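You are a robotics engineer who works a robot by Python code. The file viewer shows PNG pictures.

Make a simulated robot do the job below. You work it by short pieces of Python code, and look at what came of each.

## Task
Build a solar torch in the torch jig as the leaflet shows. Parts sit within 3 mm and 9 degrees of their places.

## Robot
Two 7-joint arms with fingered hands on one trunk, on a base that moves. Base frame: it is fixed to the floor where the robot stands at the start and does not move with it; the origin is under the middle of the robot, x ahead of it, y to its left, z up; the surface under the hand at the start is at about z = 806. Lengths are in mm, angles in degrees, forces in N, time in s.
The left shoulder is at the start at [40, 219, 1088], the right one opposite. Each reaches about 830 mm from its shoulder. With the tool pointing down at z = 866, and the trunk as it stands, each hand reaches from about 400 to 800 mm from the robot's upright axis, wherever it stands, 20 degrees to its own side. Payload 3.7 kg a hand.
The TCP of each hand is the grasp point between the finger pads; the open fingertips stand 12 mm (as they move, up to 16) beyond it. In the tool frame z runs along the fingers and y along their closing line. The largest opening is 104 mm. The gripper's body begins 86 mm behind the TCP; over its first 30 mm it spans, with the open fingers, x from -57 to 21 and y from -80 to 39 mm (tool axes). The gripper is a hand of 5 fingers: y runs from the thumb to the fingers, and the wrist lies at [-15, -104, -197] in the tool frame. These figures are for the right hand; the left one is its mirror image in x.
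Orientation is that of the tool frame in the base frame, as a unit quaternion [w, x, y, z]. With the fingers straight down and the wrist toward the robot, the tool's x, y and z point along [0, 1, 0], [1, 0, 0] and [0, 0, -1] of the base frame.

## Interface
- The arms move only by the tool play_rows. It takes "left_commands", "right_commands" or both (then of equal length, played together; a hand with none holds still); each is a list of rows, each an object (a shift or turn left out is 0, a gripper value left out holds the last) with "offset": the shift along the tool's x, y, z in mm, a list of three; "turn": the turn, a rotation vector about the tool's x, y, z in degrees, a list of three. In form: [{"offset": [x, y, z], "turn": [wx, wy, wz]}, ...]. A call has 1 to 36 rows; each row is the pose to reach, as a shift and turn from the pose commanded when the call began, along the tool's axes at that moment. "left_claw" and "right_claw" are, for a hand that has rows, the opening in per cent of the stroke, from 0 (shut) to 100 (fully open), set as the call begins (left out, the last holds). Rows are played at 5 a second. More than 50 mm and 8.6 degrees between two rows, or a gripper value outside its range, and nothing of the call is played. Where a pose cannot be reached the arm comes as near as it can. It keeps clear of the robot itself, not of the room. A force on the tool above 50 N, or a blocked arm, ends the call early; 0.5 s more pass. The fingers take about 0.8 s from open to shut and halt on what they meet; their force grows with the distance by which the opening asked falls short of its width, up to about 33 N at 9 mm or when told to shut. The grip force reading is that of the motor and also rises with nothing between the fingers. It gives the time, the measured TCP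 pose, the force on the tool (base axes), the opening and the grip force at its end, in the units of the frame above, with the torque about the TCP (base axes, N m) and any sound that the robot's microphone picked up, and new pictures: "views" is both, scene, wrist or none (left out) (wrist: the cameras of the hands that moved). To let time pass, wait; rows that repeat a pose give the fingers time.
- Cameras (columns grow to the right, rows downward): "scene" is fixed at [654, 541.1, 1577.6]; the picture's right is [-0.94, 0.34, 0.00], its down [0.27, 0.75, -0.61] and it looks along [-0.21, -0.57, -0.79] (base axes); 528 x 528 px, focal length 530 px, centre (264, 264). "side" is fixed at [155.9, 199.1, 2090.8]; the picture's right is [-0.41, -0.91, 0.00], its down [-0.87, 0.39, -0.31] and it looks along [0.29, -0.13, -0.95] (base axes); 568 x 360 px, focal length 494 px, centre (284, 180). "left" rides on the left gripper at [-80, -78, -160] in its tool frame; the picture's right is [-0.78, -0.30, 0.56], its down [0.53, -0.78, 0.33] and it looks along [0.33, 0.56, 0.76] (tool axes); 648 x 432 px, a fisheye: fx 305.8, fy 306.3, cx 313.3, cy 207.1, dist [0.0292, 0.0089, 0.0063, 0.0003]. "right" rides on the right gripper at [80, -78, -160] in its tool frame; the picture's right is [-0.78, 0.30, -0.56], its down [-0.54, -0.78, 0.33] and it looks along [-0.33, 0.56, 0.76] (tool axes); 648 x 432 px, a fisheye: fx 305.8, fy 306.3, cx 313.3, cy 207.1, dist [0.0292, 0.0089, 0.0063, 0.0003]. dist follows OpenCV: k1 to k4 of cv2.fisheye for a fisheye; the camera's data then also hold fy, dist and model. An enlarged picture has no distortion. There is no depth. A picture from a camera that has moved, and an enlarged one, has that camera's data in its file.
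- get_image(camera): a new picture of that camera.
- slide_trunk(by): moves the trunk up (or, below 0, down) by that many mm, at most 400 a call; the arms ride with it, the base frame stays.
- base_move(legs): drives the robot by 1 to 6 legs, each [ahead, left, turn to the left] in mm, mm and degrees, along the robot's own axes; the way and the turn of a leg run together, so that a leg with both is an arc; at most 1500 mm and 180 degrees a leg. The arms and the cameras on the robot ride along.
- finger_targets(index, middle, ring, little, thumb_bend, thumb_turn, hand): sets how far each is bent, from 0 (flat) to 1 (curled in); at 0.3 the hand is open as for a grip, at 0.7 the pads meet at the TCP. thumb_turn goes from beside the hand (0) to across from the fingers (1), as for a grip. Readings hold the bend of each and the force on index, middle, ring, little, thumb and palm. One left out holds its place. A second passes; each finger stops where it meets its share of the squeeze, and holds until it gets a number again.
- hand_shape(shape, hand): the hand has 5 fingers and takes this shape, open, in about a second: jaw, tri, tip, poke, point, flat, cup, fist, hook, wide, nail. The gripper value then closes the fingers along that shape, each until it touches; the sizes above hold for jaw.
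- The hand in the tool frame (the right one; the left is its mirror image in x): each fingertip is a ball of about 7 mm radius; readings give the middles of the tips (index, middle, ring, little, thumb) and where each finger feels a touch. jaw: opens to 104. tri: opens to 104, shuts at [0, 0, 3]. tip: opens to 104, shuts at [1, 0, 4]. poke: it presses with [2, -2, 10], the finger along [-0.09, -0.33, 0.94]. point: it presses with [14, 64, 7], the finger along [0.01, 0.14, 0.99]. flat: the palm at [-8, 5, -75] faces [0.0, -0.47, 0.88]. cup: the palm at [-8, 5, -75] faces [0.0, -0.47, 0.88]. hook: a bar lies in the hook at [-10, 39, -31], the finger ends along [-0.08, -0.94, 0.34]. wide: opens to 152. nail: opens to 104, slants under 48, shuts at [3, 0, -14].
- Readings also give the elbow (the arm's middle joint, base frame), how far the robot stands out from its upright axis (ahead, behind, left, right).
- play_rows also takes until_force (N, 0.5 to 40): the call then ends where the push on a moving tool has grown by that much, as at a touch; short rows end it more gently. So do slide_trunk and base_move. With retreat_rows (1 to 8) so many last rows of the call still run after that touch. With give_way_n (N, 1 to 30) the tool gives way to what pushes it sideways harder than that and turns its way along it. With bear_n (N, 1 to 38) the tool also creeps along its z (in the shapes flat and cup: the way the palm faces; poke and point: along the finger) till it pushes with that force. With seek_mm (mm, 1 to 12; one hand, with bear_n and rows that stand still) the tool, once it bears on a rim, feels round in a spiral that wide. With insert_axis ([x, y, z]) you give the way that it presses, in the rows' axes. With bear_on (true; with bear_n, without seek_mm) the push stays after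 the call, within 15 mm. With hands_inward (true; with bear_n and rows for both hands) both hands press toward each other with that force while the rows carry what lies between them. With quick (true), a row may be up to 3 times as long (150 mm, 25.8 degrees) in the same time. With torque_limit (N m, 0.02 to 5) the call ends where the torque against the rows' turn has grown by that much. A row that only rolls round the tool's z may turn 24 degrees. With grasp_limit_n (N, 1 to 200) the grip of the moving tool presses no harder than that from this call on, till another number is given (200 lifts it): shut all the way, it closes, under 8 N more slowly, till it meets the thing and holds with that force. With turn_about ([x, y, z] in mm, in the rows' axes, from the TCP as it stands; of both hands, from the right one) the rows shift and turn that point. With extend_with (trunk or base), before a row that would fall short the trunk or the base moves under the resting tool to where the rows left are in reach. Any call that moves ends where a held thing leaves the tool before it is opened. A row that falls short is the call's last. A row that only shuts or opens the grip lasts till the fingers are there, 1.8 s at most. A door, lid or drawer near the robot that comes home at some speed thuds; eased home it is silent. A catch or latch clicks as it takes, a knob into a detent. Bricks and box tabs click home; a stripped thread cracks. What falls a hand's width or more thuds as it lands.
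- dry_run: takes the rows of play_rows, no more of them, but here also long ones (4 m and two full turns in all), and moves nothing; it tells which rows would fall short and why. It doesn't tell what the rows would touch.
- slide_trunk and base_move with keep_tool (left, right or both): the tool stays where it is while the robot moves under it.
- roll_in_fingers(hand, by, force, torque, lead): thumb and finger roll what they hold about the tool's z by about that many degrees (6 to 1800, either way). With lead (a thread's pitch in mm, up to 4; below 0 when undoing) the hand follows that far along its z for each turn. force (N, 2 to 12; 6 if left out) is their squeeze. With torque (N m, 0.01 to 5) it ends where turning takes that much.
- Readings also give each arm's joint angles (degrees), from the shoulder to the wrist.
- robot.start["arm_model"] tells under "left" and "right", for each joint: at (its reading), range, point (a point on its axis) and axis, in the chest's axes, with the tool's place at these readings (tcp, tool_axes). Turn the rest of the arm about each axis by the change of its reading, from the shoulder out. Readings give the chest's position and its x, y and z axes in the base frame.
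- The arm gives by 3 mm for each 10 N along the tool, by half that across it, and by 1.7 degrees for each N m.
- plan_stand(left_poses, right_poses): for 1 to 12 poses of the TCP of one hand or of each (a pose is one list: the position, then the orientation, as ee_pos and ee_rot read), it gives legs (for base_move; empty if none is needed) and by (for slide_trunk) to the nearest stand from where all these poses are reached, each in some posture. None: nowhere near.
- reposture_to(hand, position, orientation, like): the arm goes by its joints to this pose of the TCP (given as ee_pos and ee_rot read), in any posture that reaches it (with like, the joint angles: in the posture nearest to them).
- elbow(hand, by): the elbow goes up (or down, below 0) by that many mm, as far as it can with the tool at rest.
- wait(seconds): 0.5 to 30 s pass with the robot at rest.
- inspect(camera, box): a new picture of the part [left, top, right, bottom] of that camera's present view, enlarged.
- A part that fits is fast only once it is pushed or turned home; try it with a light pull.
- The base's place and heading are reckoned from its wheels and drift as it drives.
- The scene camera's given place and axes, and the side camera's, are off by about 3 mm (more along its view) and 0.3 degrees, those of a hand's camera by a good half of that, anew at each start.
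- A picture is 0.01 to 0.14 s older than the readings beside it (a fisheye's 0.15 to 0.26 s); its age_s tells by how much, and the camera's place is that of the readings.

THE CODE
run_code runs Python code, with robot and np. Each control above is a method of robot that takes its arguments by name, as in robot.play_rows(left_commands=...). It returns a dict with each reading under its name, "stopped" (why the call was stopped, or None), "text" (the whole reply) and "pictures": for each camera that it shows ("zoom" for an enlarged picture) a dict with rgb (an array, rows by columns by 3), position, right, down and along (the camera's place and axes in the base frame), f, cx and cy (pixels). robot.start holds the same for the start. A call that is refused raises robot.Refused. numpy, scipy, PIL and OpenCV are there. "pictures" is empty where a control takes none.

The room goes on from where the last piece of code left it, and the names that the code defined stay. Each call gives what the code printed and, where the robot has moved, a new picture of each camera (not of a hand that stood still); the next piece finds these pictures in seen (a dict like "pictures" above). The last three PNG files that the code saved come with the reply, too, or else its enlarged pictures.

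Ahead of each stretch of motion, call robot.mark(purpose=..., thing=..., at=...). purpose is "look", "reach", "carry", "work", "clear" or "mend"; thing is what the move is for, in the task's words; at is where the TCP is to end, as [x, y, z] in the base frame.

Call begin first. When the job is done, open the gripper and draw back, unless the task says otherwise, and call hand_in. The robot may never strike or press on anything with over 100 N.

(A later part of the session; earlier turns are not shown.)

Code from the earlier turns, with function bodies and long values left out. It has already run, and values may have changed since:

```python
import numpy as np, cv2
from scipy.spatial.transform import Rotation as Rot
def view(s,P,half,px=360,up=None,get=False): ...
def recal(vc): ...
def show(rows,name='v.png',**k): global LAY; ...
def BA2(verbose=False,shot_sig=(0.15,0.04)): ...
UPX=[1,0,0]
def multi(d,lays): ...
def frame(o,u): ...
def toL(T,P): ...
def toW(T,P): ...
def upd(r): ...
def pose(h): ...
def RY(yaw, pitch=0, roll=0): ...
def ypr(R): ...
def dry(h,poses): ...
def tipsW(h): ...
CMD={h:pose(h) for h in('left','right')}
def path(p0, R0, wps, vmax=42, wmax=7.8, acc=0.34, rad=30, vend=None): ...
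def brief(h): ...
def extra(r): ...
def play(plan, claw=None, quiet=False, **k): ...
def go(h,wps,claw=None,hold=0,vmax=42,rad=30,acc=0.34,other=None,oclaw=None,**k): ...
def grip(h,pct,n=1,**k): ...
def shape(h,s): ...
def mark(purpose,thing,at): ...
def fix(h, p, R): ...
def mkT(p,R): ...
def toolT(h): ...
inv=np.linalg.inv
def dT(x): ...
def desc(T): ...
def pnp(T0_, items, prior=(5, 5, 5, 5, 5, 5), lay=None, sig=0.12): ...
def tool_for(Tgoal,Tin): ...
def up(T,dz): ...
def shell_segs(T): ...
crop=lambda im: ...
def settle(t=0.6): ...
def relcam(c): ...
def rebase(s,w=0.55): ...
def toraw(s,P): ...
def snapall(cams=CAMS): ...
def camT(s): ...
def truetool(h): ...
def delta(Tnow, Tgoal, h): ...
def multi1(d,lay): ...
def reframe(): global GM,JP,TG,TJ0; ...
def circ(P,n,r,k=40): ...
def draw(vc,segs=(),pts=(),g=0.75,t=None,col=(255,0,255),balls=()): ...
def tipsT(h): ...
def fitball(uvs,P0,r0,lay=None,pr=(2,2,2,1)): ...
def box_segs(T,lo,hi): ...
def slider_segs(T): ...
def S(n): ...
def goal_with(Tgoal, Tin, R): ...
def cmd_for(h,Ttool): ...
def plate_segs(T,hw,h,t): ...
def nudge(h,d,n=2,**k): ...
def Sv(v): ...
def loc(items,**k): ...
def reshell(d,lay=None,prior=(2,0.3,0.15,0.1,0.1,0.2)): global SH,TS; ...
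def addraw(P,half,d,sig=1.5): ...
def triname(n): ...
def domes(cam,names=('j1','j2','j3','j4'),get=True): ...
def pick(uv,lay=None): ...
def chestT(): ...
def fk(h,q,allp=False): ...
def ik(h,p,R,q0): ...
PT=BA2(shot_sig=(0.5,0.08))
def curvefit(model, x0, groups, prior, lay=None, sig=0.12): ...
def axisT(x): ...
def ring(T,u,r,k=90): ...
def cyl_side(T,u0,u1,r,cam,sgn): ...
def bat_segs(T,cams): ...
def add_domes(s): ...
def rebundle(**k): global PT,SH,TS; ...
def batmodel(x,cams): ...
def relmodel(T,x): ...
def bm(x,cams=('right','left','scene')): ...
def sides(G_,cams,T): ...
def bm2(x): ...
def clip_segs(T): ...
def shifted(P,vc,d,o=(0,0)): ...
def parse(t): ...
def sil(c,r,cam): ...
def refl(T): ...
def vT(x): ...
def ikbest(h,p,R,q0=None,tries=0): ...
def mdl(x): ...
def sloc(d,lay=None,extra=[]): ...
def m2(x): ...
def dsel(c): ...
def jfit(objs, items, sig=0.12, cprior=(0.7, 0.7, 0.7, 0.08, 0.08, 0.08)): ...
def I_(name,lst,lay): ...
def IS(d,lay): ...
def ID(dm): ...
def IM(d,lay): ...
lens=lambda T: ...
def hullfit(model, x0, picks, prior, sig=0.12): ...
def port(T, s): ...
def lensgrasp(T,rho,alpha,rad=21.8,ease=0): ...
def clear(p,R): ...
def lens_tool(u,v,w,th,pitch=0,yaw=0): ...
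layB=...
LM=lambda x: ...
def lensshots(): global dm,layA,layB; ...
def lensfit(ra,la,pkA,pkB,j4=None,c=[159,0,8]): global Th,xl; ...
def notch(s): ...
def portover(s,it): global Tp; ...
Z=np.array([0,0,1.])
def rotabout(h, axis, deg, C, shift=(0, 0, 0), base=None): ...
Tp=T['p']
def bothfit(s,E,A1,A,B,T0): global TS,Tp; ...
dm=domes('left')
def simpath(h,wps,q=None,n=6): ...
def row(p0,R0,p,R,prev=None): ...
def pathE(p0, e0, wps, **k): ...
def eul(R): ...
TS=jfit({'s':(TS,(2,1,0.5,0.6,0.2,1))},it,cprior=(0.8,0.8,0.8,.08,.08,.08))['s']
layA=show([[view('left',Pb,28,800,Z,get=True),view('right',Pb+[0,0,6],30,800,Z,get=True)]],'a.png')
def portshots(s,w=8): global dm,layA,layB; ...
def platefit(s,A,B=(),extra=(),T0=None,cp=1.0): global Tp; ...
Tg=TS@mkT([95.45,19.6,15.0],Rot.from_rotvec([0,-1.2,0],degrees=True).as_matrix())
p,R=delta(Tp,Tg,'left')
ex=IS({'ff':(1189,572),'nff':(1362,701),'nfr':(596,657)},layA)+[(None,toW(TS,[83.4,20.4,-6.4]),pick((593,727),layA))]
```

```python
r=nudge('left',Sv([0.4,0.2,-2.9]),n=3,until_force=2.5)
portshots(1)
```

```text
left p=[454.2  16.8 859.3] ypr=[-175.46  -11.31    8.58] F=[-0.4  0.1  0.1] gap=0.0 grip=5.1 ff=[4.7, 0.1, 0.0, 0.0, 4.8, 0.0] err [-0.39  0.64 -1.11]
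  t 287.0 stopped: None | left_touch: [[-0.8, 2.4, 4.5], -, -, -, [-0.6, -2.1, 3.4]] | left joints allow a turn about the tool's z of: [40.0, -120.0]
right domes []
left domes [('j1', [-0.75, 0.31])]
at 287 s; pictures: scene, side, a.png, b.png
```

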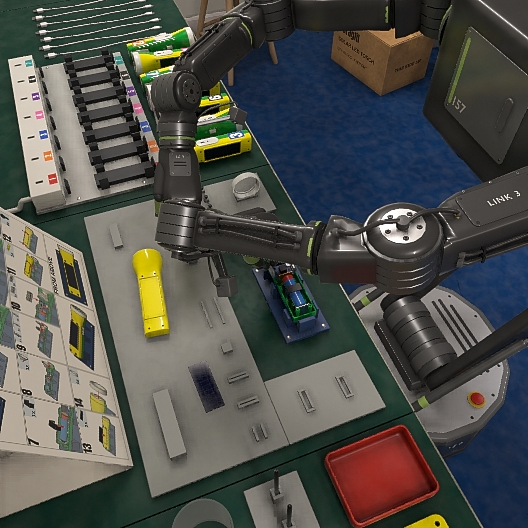

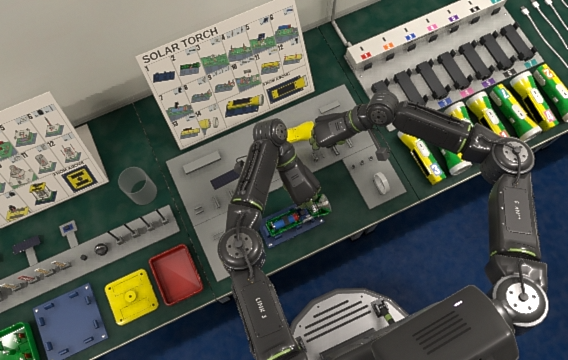

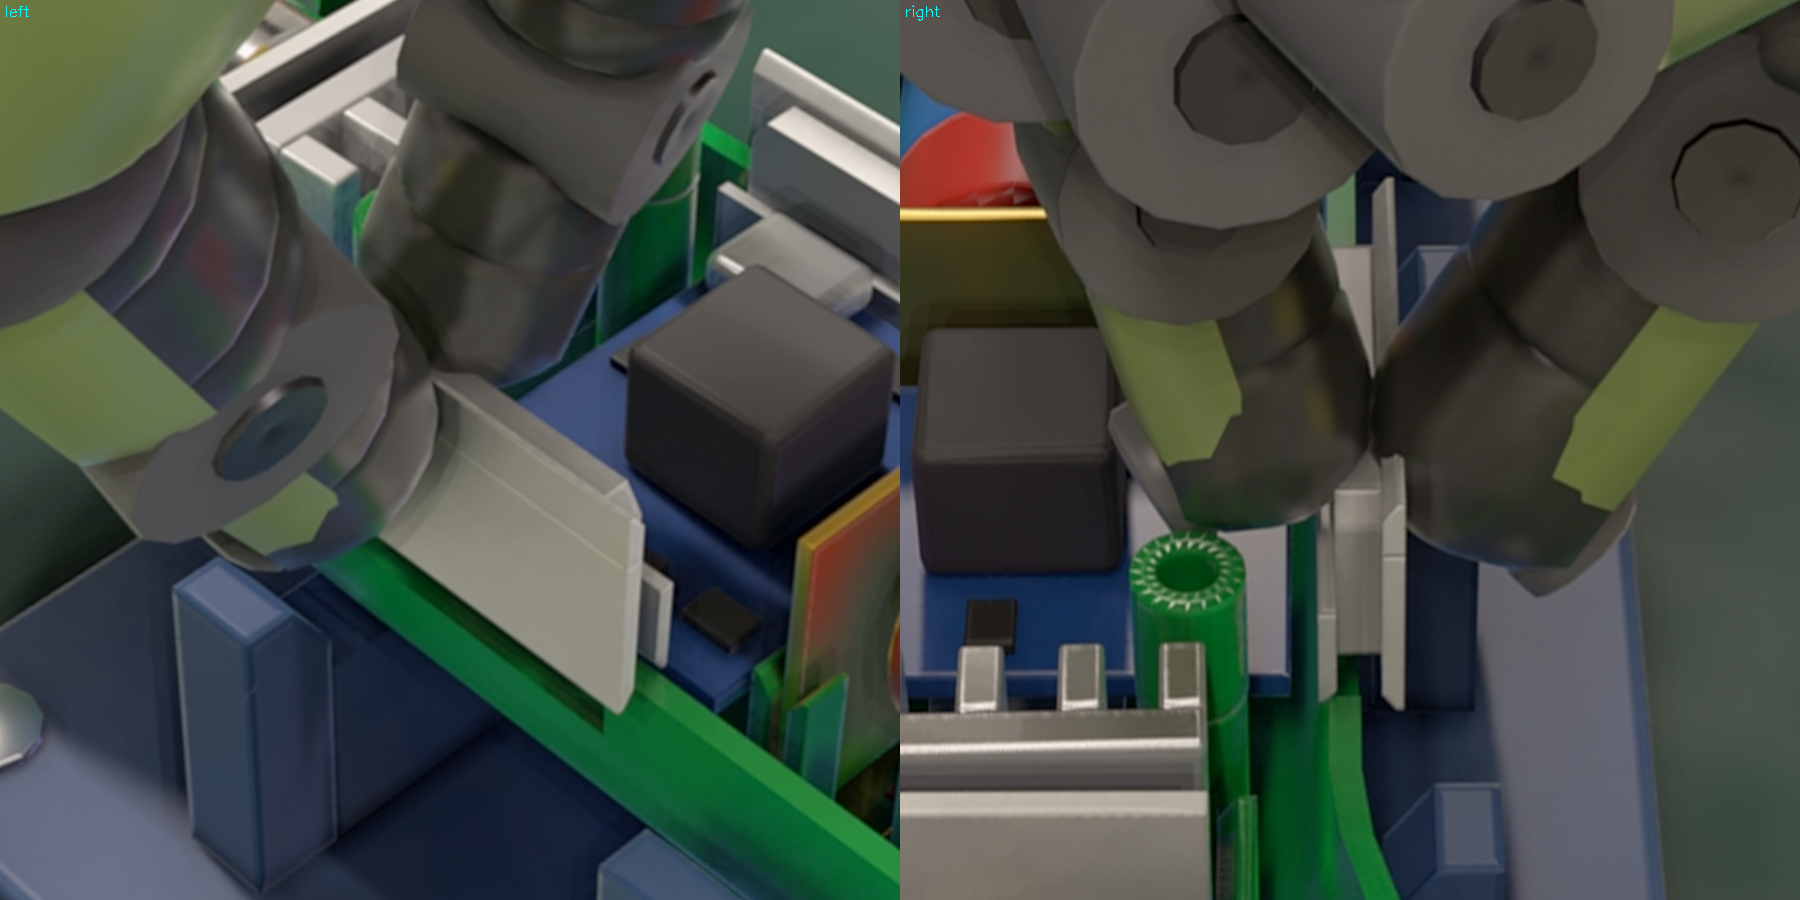

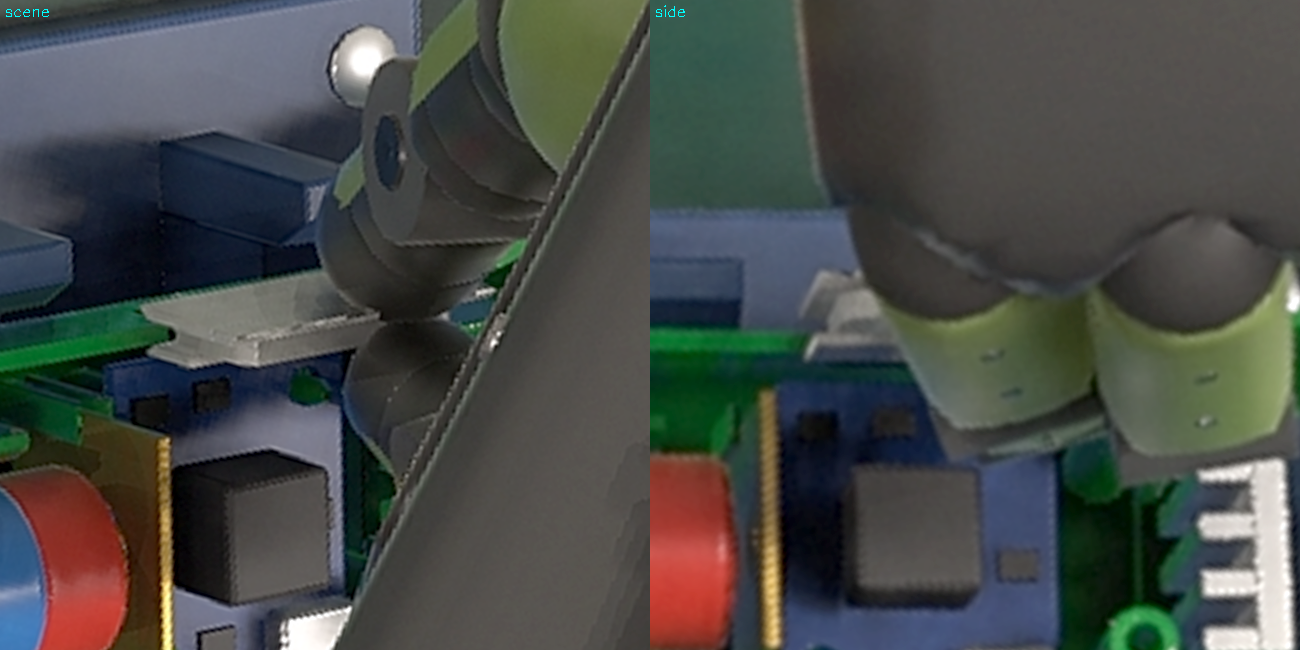

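```python
ex=IS({'ff':(1187,569),'nff':(1361,697)},layA)+[(None,toW(TS,[83.4,20.4,-6.4]),pick((602,730),layA))]
platefit(1,[([14.5,2.4,2.2],(1404,505)),([14.5,2.3,-13.3],(1404,710)),([-14.5,2.3,2.2],(1392,178)),([14,-1.8,-6.95],(1327,615)),([14,-2.2,-13.3],(1321,701)),
([-14.5,2.4,2.2],(632,524)),([-14.5,2.3,-13.3],(619,711)),([-14,-2.3,-6.95],(673,582)),([-14,-2.2,-13.3],(668,665))],
[([-14.5,2.3,-13.3],(141,306)),([-14.5,2.4,2.2],(232,341)),([-14,-2.2,-13.3],(148,353)),([-14,-2.3,-6.95],(185,368)),([-14.5,2.4,2.2],(818,272)),([-14,-1.8,-6.95],(814,338))],ex,TS@mkT([95.2,20,14],np.eye(3)))
```

```text
shot left [-0.47  0.68  0.16 -0.04  0.01 -0.04]
 shot right [ 0.19 -0.02  0.33  0.01 -0.01 -0.01]
  p d [-0.25  0.18 -0.15  0.07 -0.96  0.78] sd [0.06 0.08 0.1  0.34 0.35 0.21]
 res [0.05 0.13 0.07 0.74 0.24 0.23 0.08 0.25 0.05 0.27 0.14 0.24 0.17 0.09 0.52 0.17 0.17 0.15 0.28]
plate p=[94.95 20.18 13.85] rot=[ 0.07 -0.96  0.78]
tips [[100.77  13.87  14.76]
 [100.6   27.97  13.32]] in plate [[ 5.74 -6.39  0.82]
 [ 5.75  7.72 -0.63]]
core bottom front, rear [[107.16  20.36   1.85]
 [ 83.16  20.03   1.45]]
at 287 s; pictures: a.png
```

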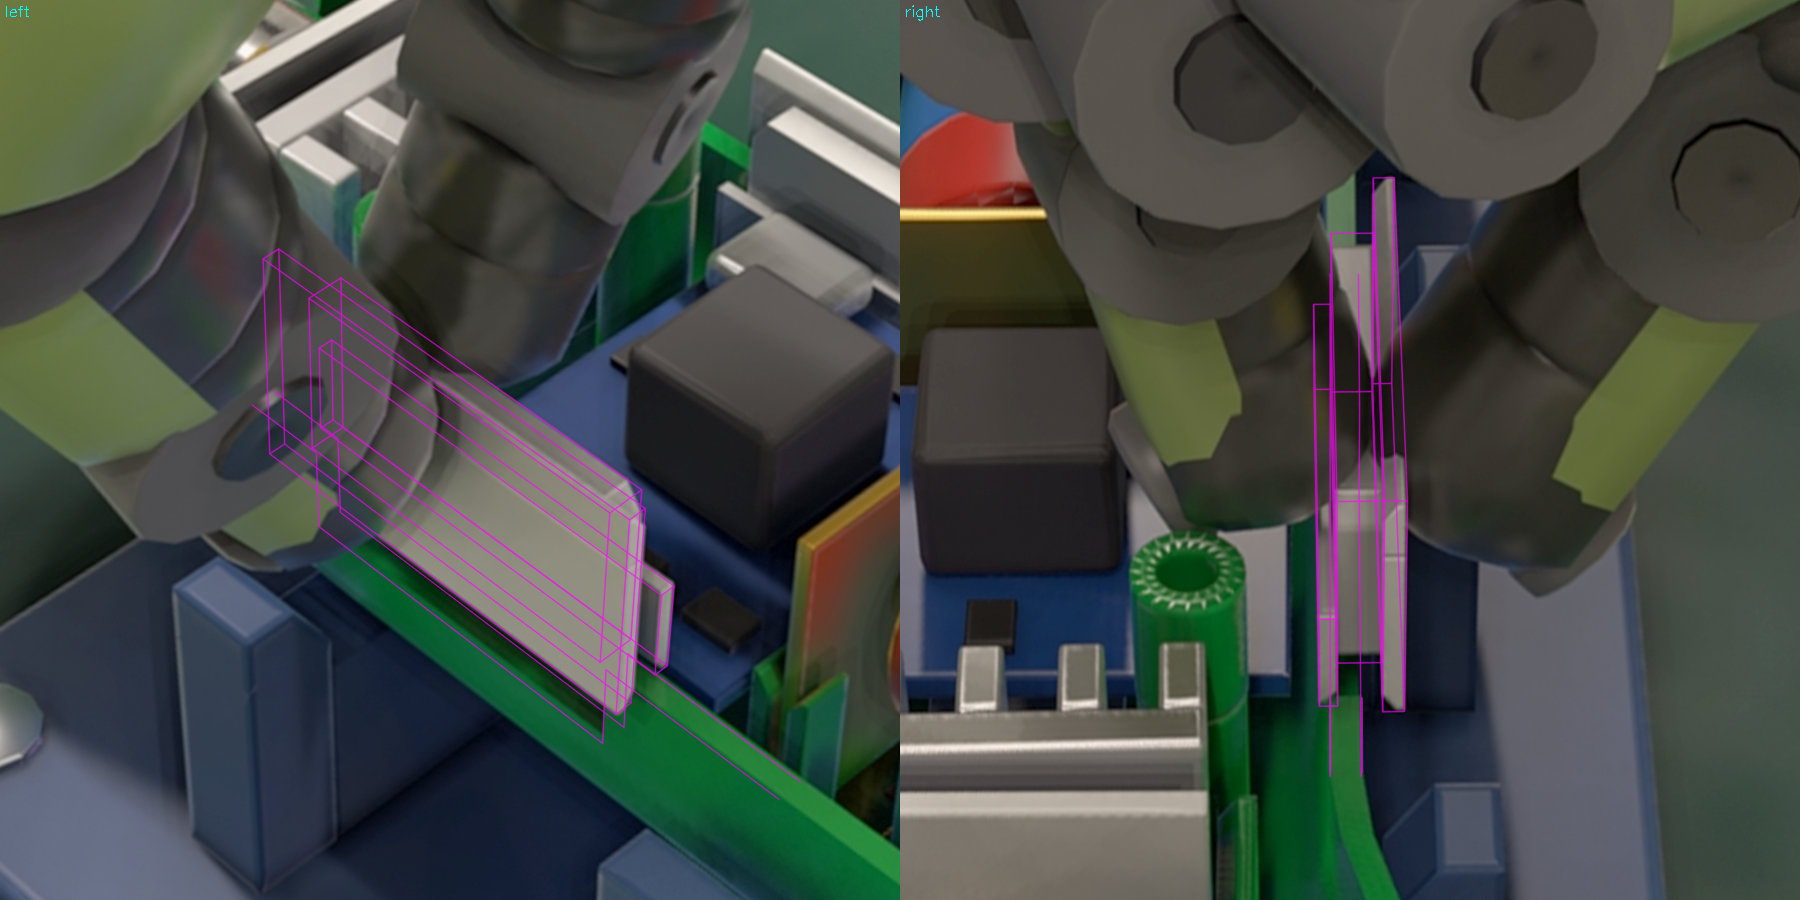

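```python
p0,R0=CMD['left']
rows=[(p0+Sv(d),R0) for d in ([0.45,-0.5,-0.2],[0.55,-0.55,-0.9],[0.55,-0.55,-1.8],[0.55,-0.55,-2.8],[0.5,-0.5,-3.6],[0.5,-0.5,-3.6])]
r=play({'left':rows},until_force=2.5)
portshots(1,5)
```

```text
left p=[455.9  15.7 855.6] ypr=[-175.46  -11.31    8.58] F=[-1.  -0.5  0.7] gap=0.0 grip=4.8 ff=[4.7, 0.1, 0.1, 0.1, 4.9, 0.0] err [ 1.82  0.06 -1.22]
  t 288.4 stopped: None | left_touch: [[-1.3, 1.3, 4.9], -, -, -, [-0.8, -2.1, 3.8]] | left joints allow a turn about the tool's z of: [40.0, -120.0]
right domes []
left domes [('j1', [-0.9, -0.84])]
at 288 s; pictures: scene, left, side, a.png, b.png
```

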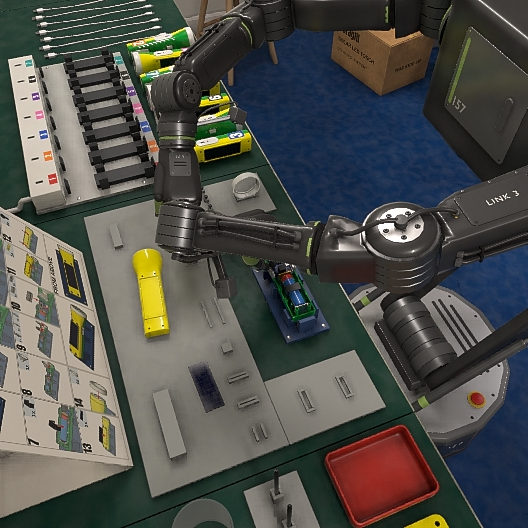

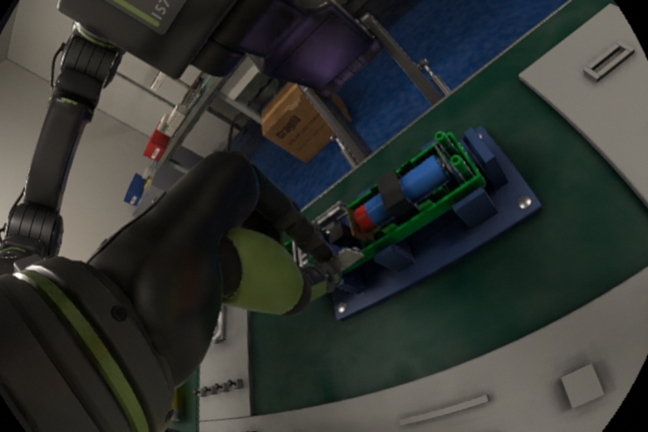

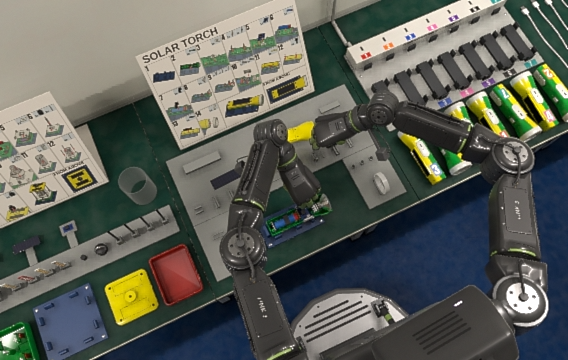

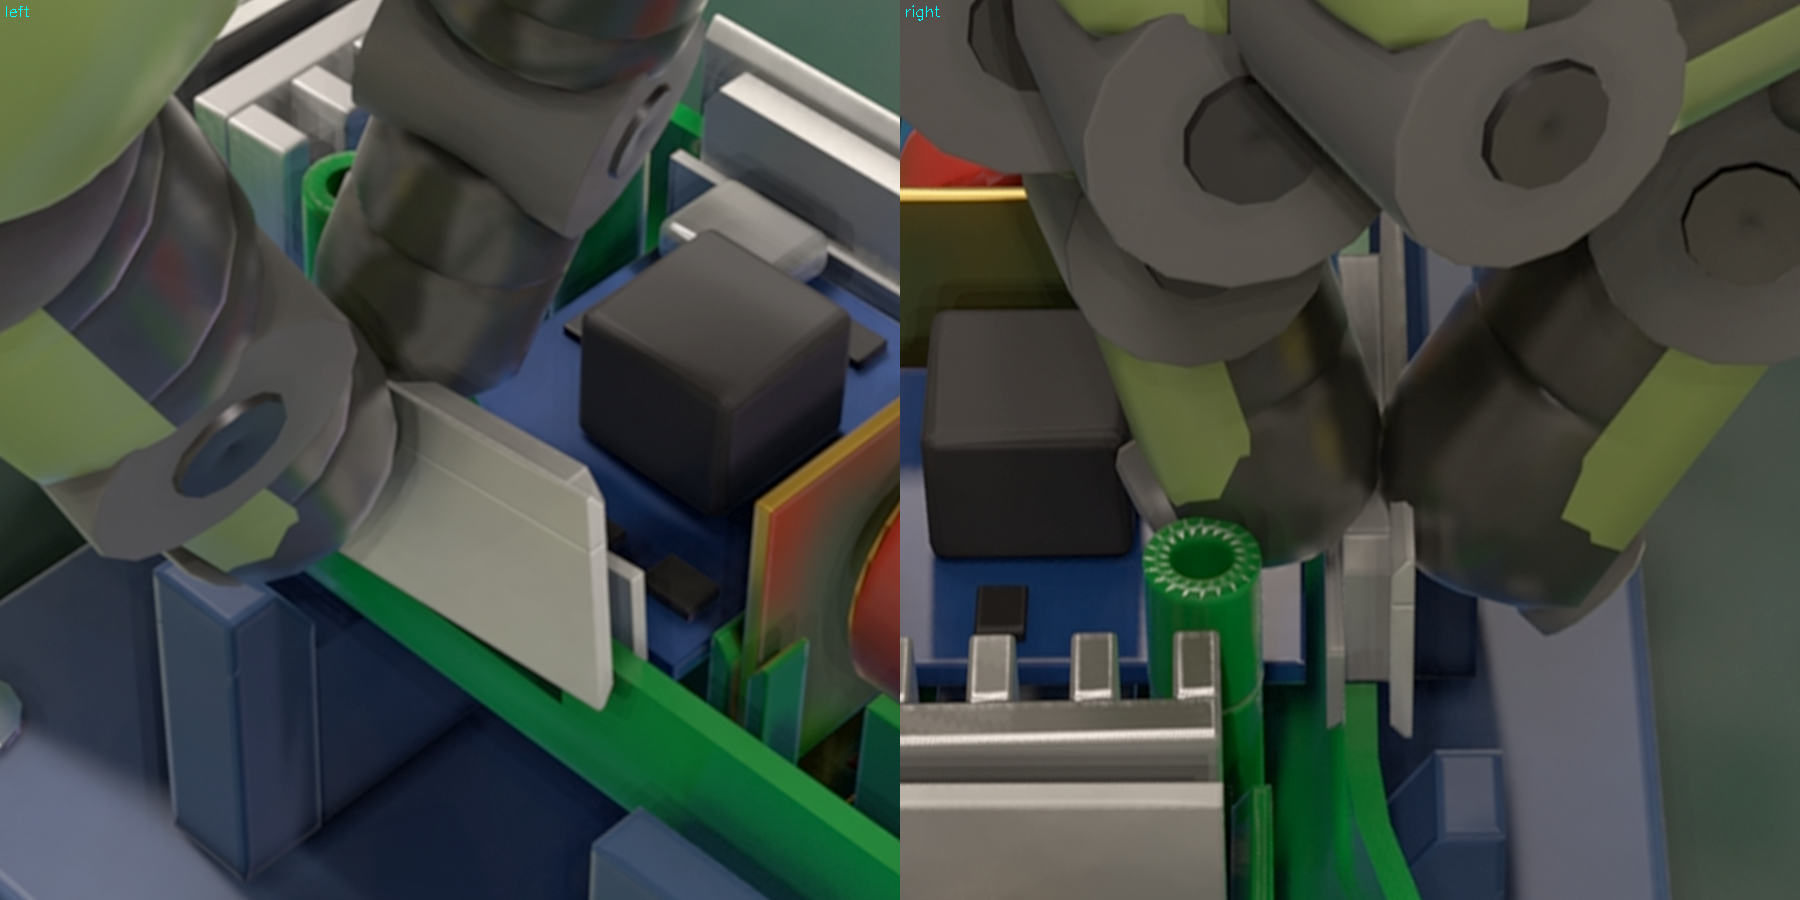

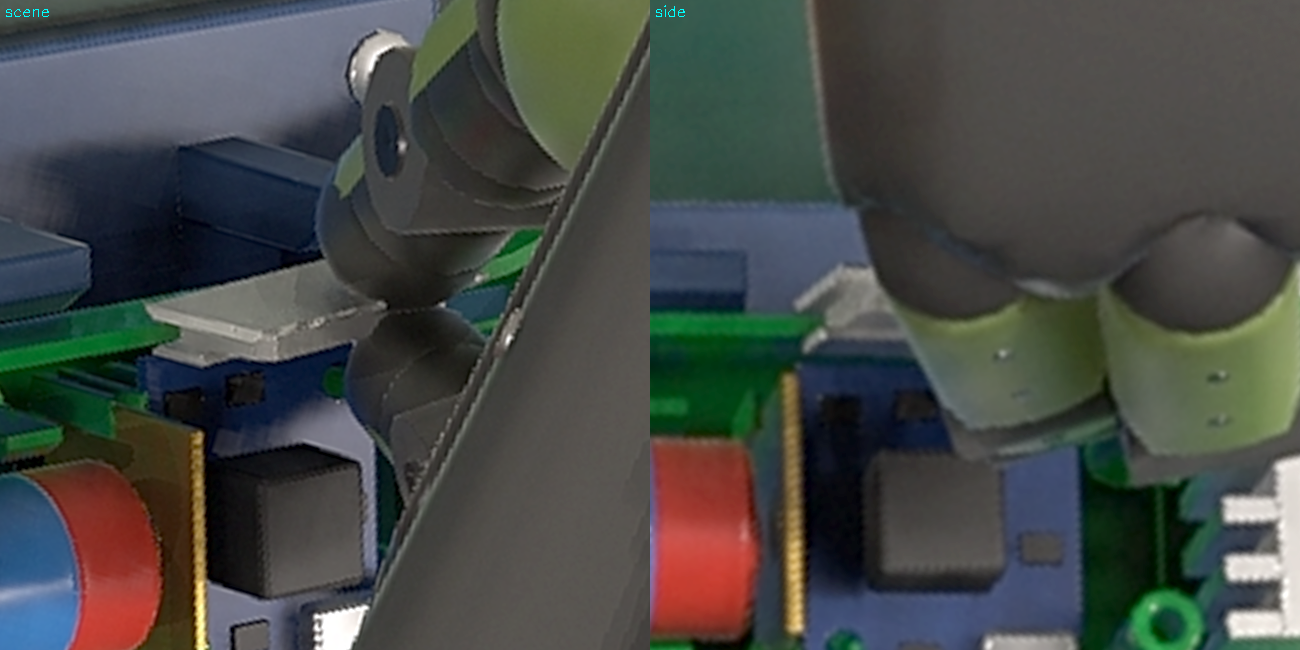

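```python
layE=show([[view('side',toW(TS,[60,0,0]),80,950,UPX,get=True),view('left',toW(TS,[50,0,0]),75,950,Z,get=True)]],'c.png')
layC=show([[view('right',toW(TS,[106,13,10]),14,800,Z,get=True),view('left',toW(TS,[106,12,11]),14,800,Z,get=True)]],'b.png')
```

```text
at 288 s; pictures: c.png, b.png
```

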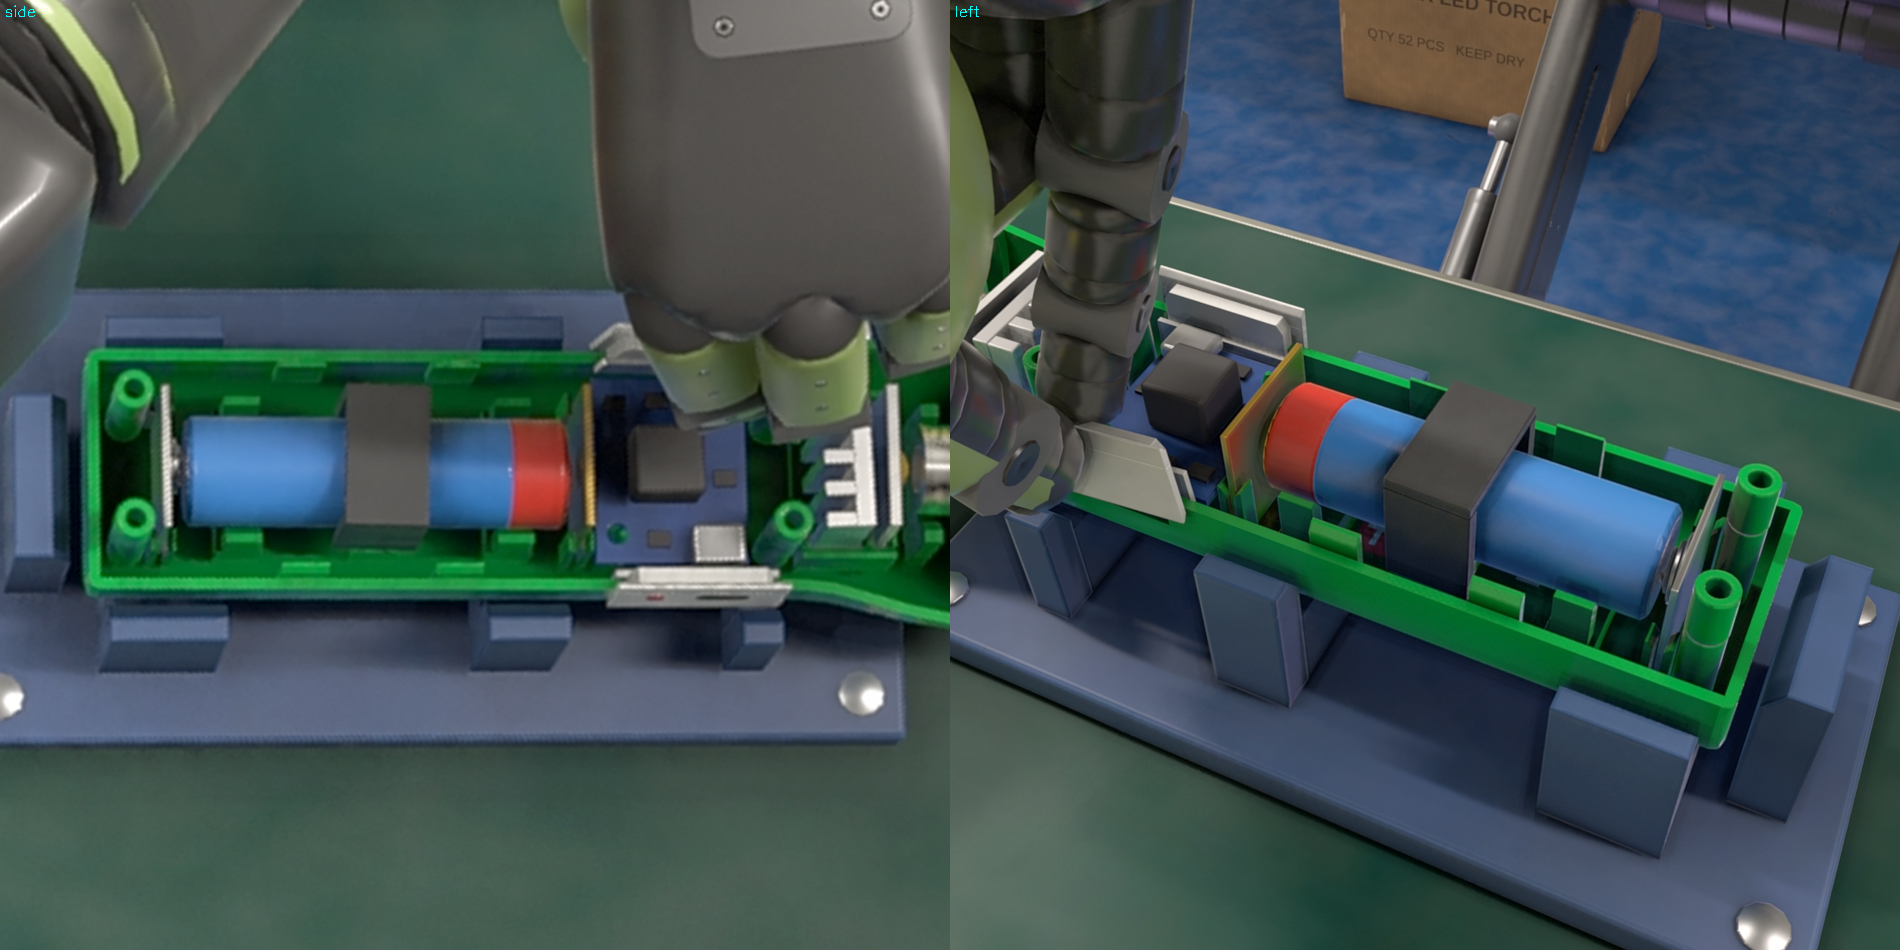

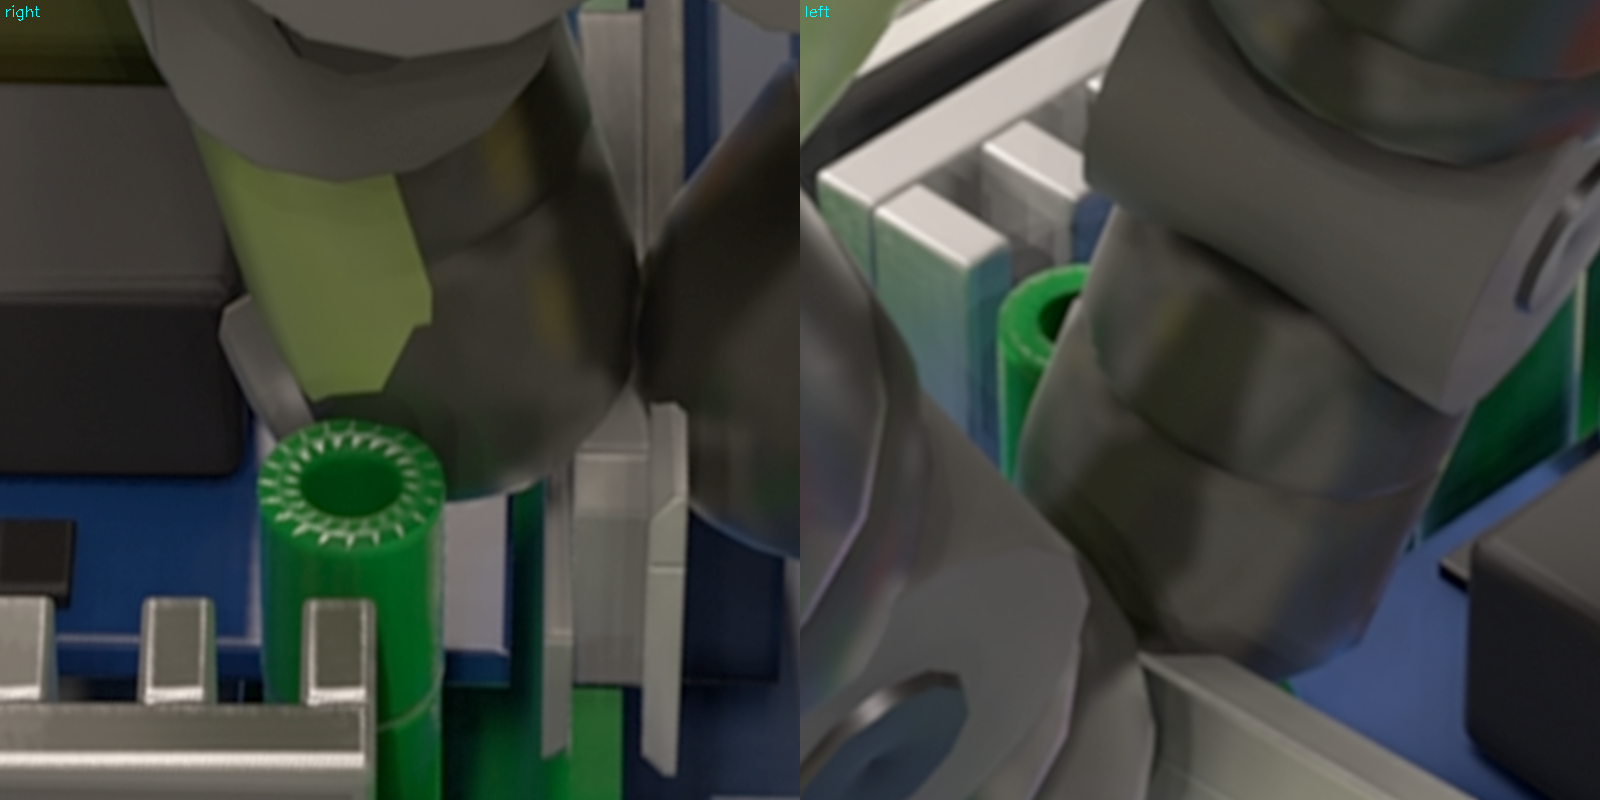

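```python
it=ID(dm)+IM({'rf':[(133,388),(1716,589)],'rn':[(133,519),(1757,481)],'fn':(793,519)},layE)+IM({'ff':(1201,558),'nff':(1377,684)},layA)+IM({'fn':(1167,622)},layB)+[(None,PT['j4'],pick((861,694),layE))]
it+=I_('p',[([14.5,2.4,2.2],(1412,560)),([14.5,2.3,-13.3],(1410,737)),([14,-1.8,-6.95],(1336,653)),([14,-2.2,-13.3],(1329,727)),
([-14.5,2.4,2.2],(588,499)),([-14.5,2.3,-13.3],(599,710)),([-14,-2.3,-6.95],(643,569))],layA)+I_('p',[([-14.5,2.3,-13.3],(146,305)),([-14.5,2.4,2.2],(256,337)),([-14,-2.2,-13.3],(152,351)),([-14.5,2.4,2.2],(835,267)),([-14.5,2.3,-13.3],(796,303))],layB)
T=jfit({'s':(TS,(3,1,0.4,0.6,0.15,1)),'p':(TS@mkT([96,20.5,11],Rot.from_euler('y',7,degrees=True).as_matrix()),(3,3,3,10,10,5))},it,cprior=(0.8,0.8,0.8,.08,.08,.08))
TS=T['s']; Tp=T['p']; print('shell',desc(TS),'\nplate',desc(inv(TS)@Tp)); print('tips',toL(TS,tipsT('left')[[0,4]]),'in plate',toL(Tp,tipsT('left')[[0,4]]))
print(toL(TS,toW(Tp,np.array([[12,0,-12.2],[-12,0,-12.2]]))))
show([[recal(l[2]) for l in layA]],'a.png',segs=port(Tp,1)+notch(1),balls=[(tipsT('left')[0],6.7)]); None
```

```text
shot left [-0.22 -0.54  1.04  0.06 -0.04  0.11]
 shot right [ 0.73 -0.29  0.22  0.01  0.03  0.  ]
  s d [ 1.73  0.9   0.02  0.9  -0.15  0.21] sd [0.07 0.12 0.17 0.4  0.13 0.07]
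  p d [ 0.08  0.16 -0.3   0.93 -0.9   1.67] sd [0.1  0.1  0.15 0.33 0.36 0.34]
 res [0.33 0.1  0.09 0.34 0.14 0.07 0.02 0.05 0.15 0.21 0.21 0.24 0.28 0.12 0.19 0.12 0.43 0.01 0.28 0.04 0.03 0.12]
shell p=[432.26 115.39 842.19] rot=[  0.32  -0.79 -88.71] 
plate p=[94.41 19.57 10.11] rot=[0.14 6.26 1.35]
tips [[100.29  12.79  10.4 ]
 [100.21  26.87   8.73]] in plate [[ 5.65 -6.92  0.93]
 [ 6.08  7.15 -0.75]]
[[105.01  19.87  -3.32]
 [ 81.16  19.3   -0.71]]
at 288 s; pictures: a.png
```

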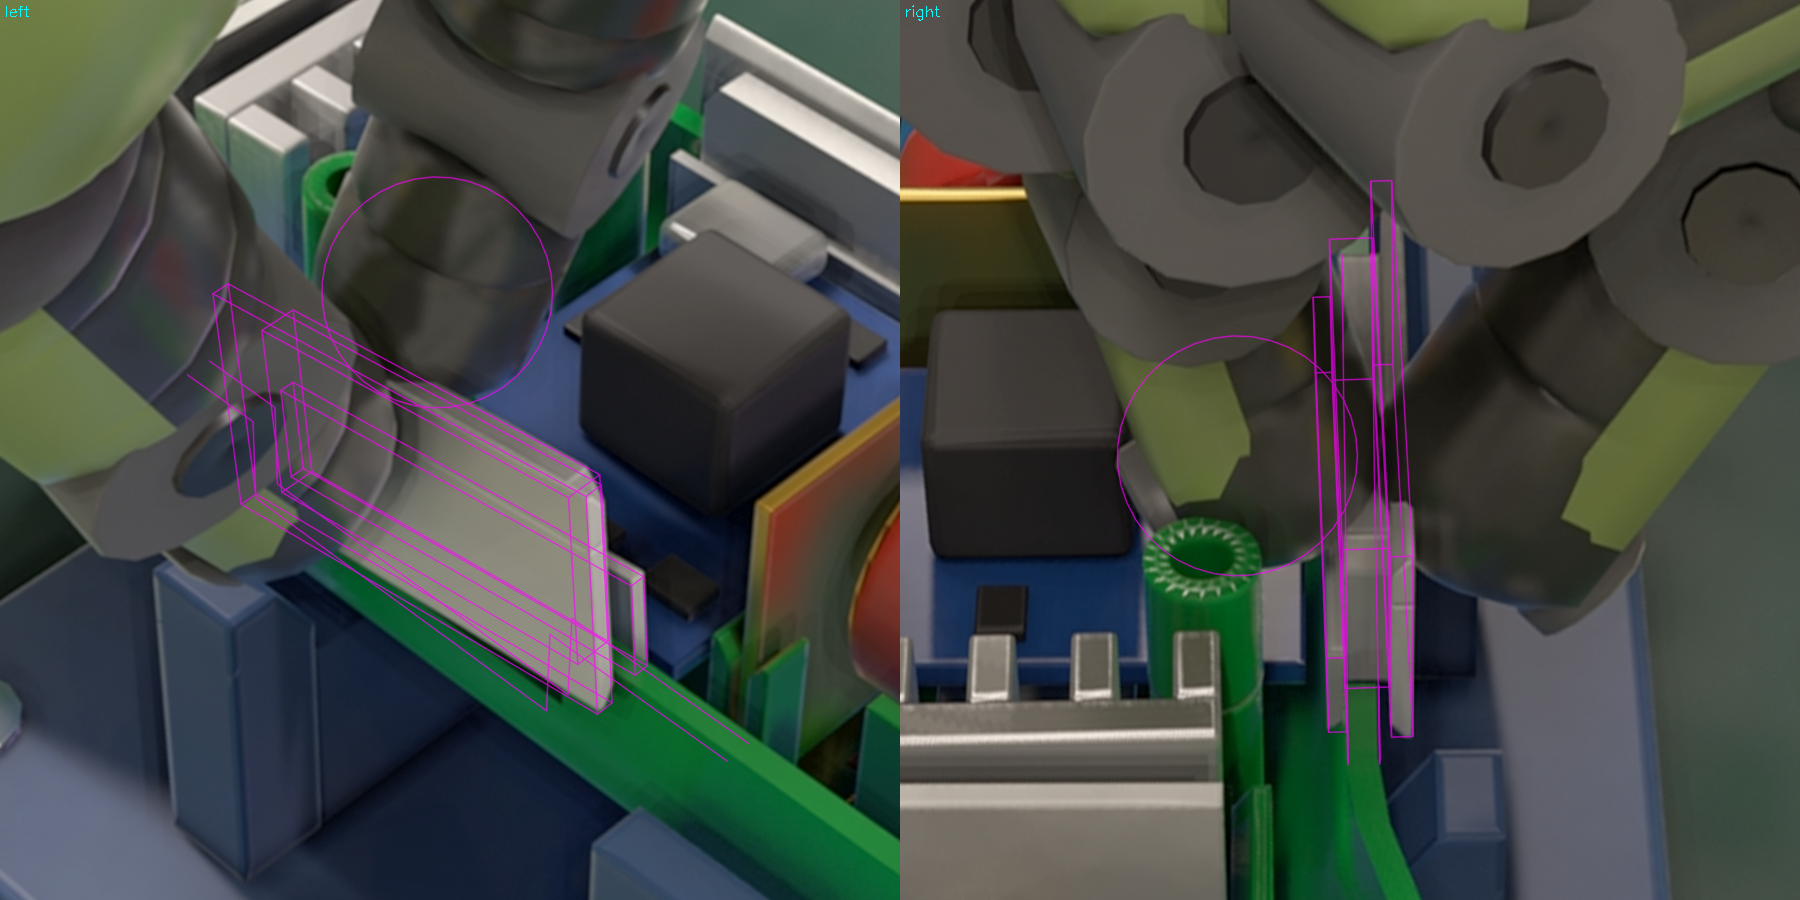

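```python
vax=TS[:3,1]; Ci=(tipsT('left')[0]+tipsT('left')[4])/2
p0,R0=CMD['left']
pa,Ra=rotabout('left',vax,-1.0,Ci,Sv([-0.1,0,2.2])); pb,Rb=rotabout('left',vax,-4,Ci,Sv([-0.15,0,3.6])); pc,Rc=rotabout('left',vax,-5.5,Ci,Sv([-0.15,0,3.2]))
mark('mend','blank port plate',pc+[0,0,-4])
r=play({'left':[(pa,Ra),(pb,Rb),(pc,Rc),(pc,Rc),(pc,Rc)]},until_force=3)
portshots(1,5)
```

```text
left p=[454.6  16.9 860.1] ypr=[-176.62  -11.73   14.06] F=[ 0.7  1.  -0.2] gap=0.0 grip=5.0 ff=[4.2, 0.0, 0.0, 0.0, 4.8, 0.1] err [0.57 0.78 0.03]
  t 289.7 stopped: None | left_mean force: [-0.17, -0.03, 0.01] | left_touch: [[-1.1, 2.0, 4.8], -, -, -, [-1.1, -2.3, 3.9]] | right_mean force: [0.15, -0.15, -0.03] | left joints allow a turn about the tool's z of: [40.0, -120.0]
right domes []
left domes [('j1', [-1.13, 0.07])]
at 290 s; pictures: scene, left, side, a.png, b.png
```

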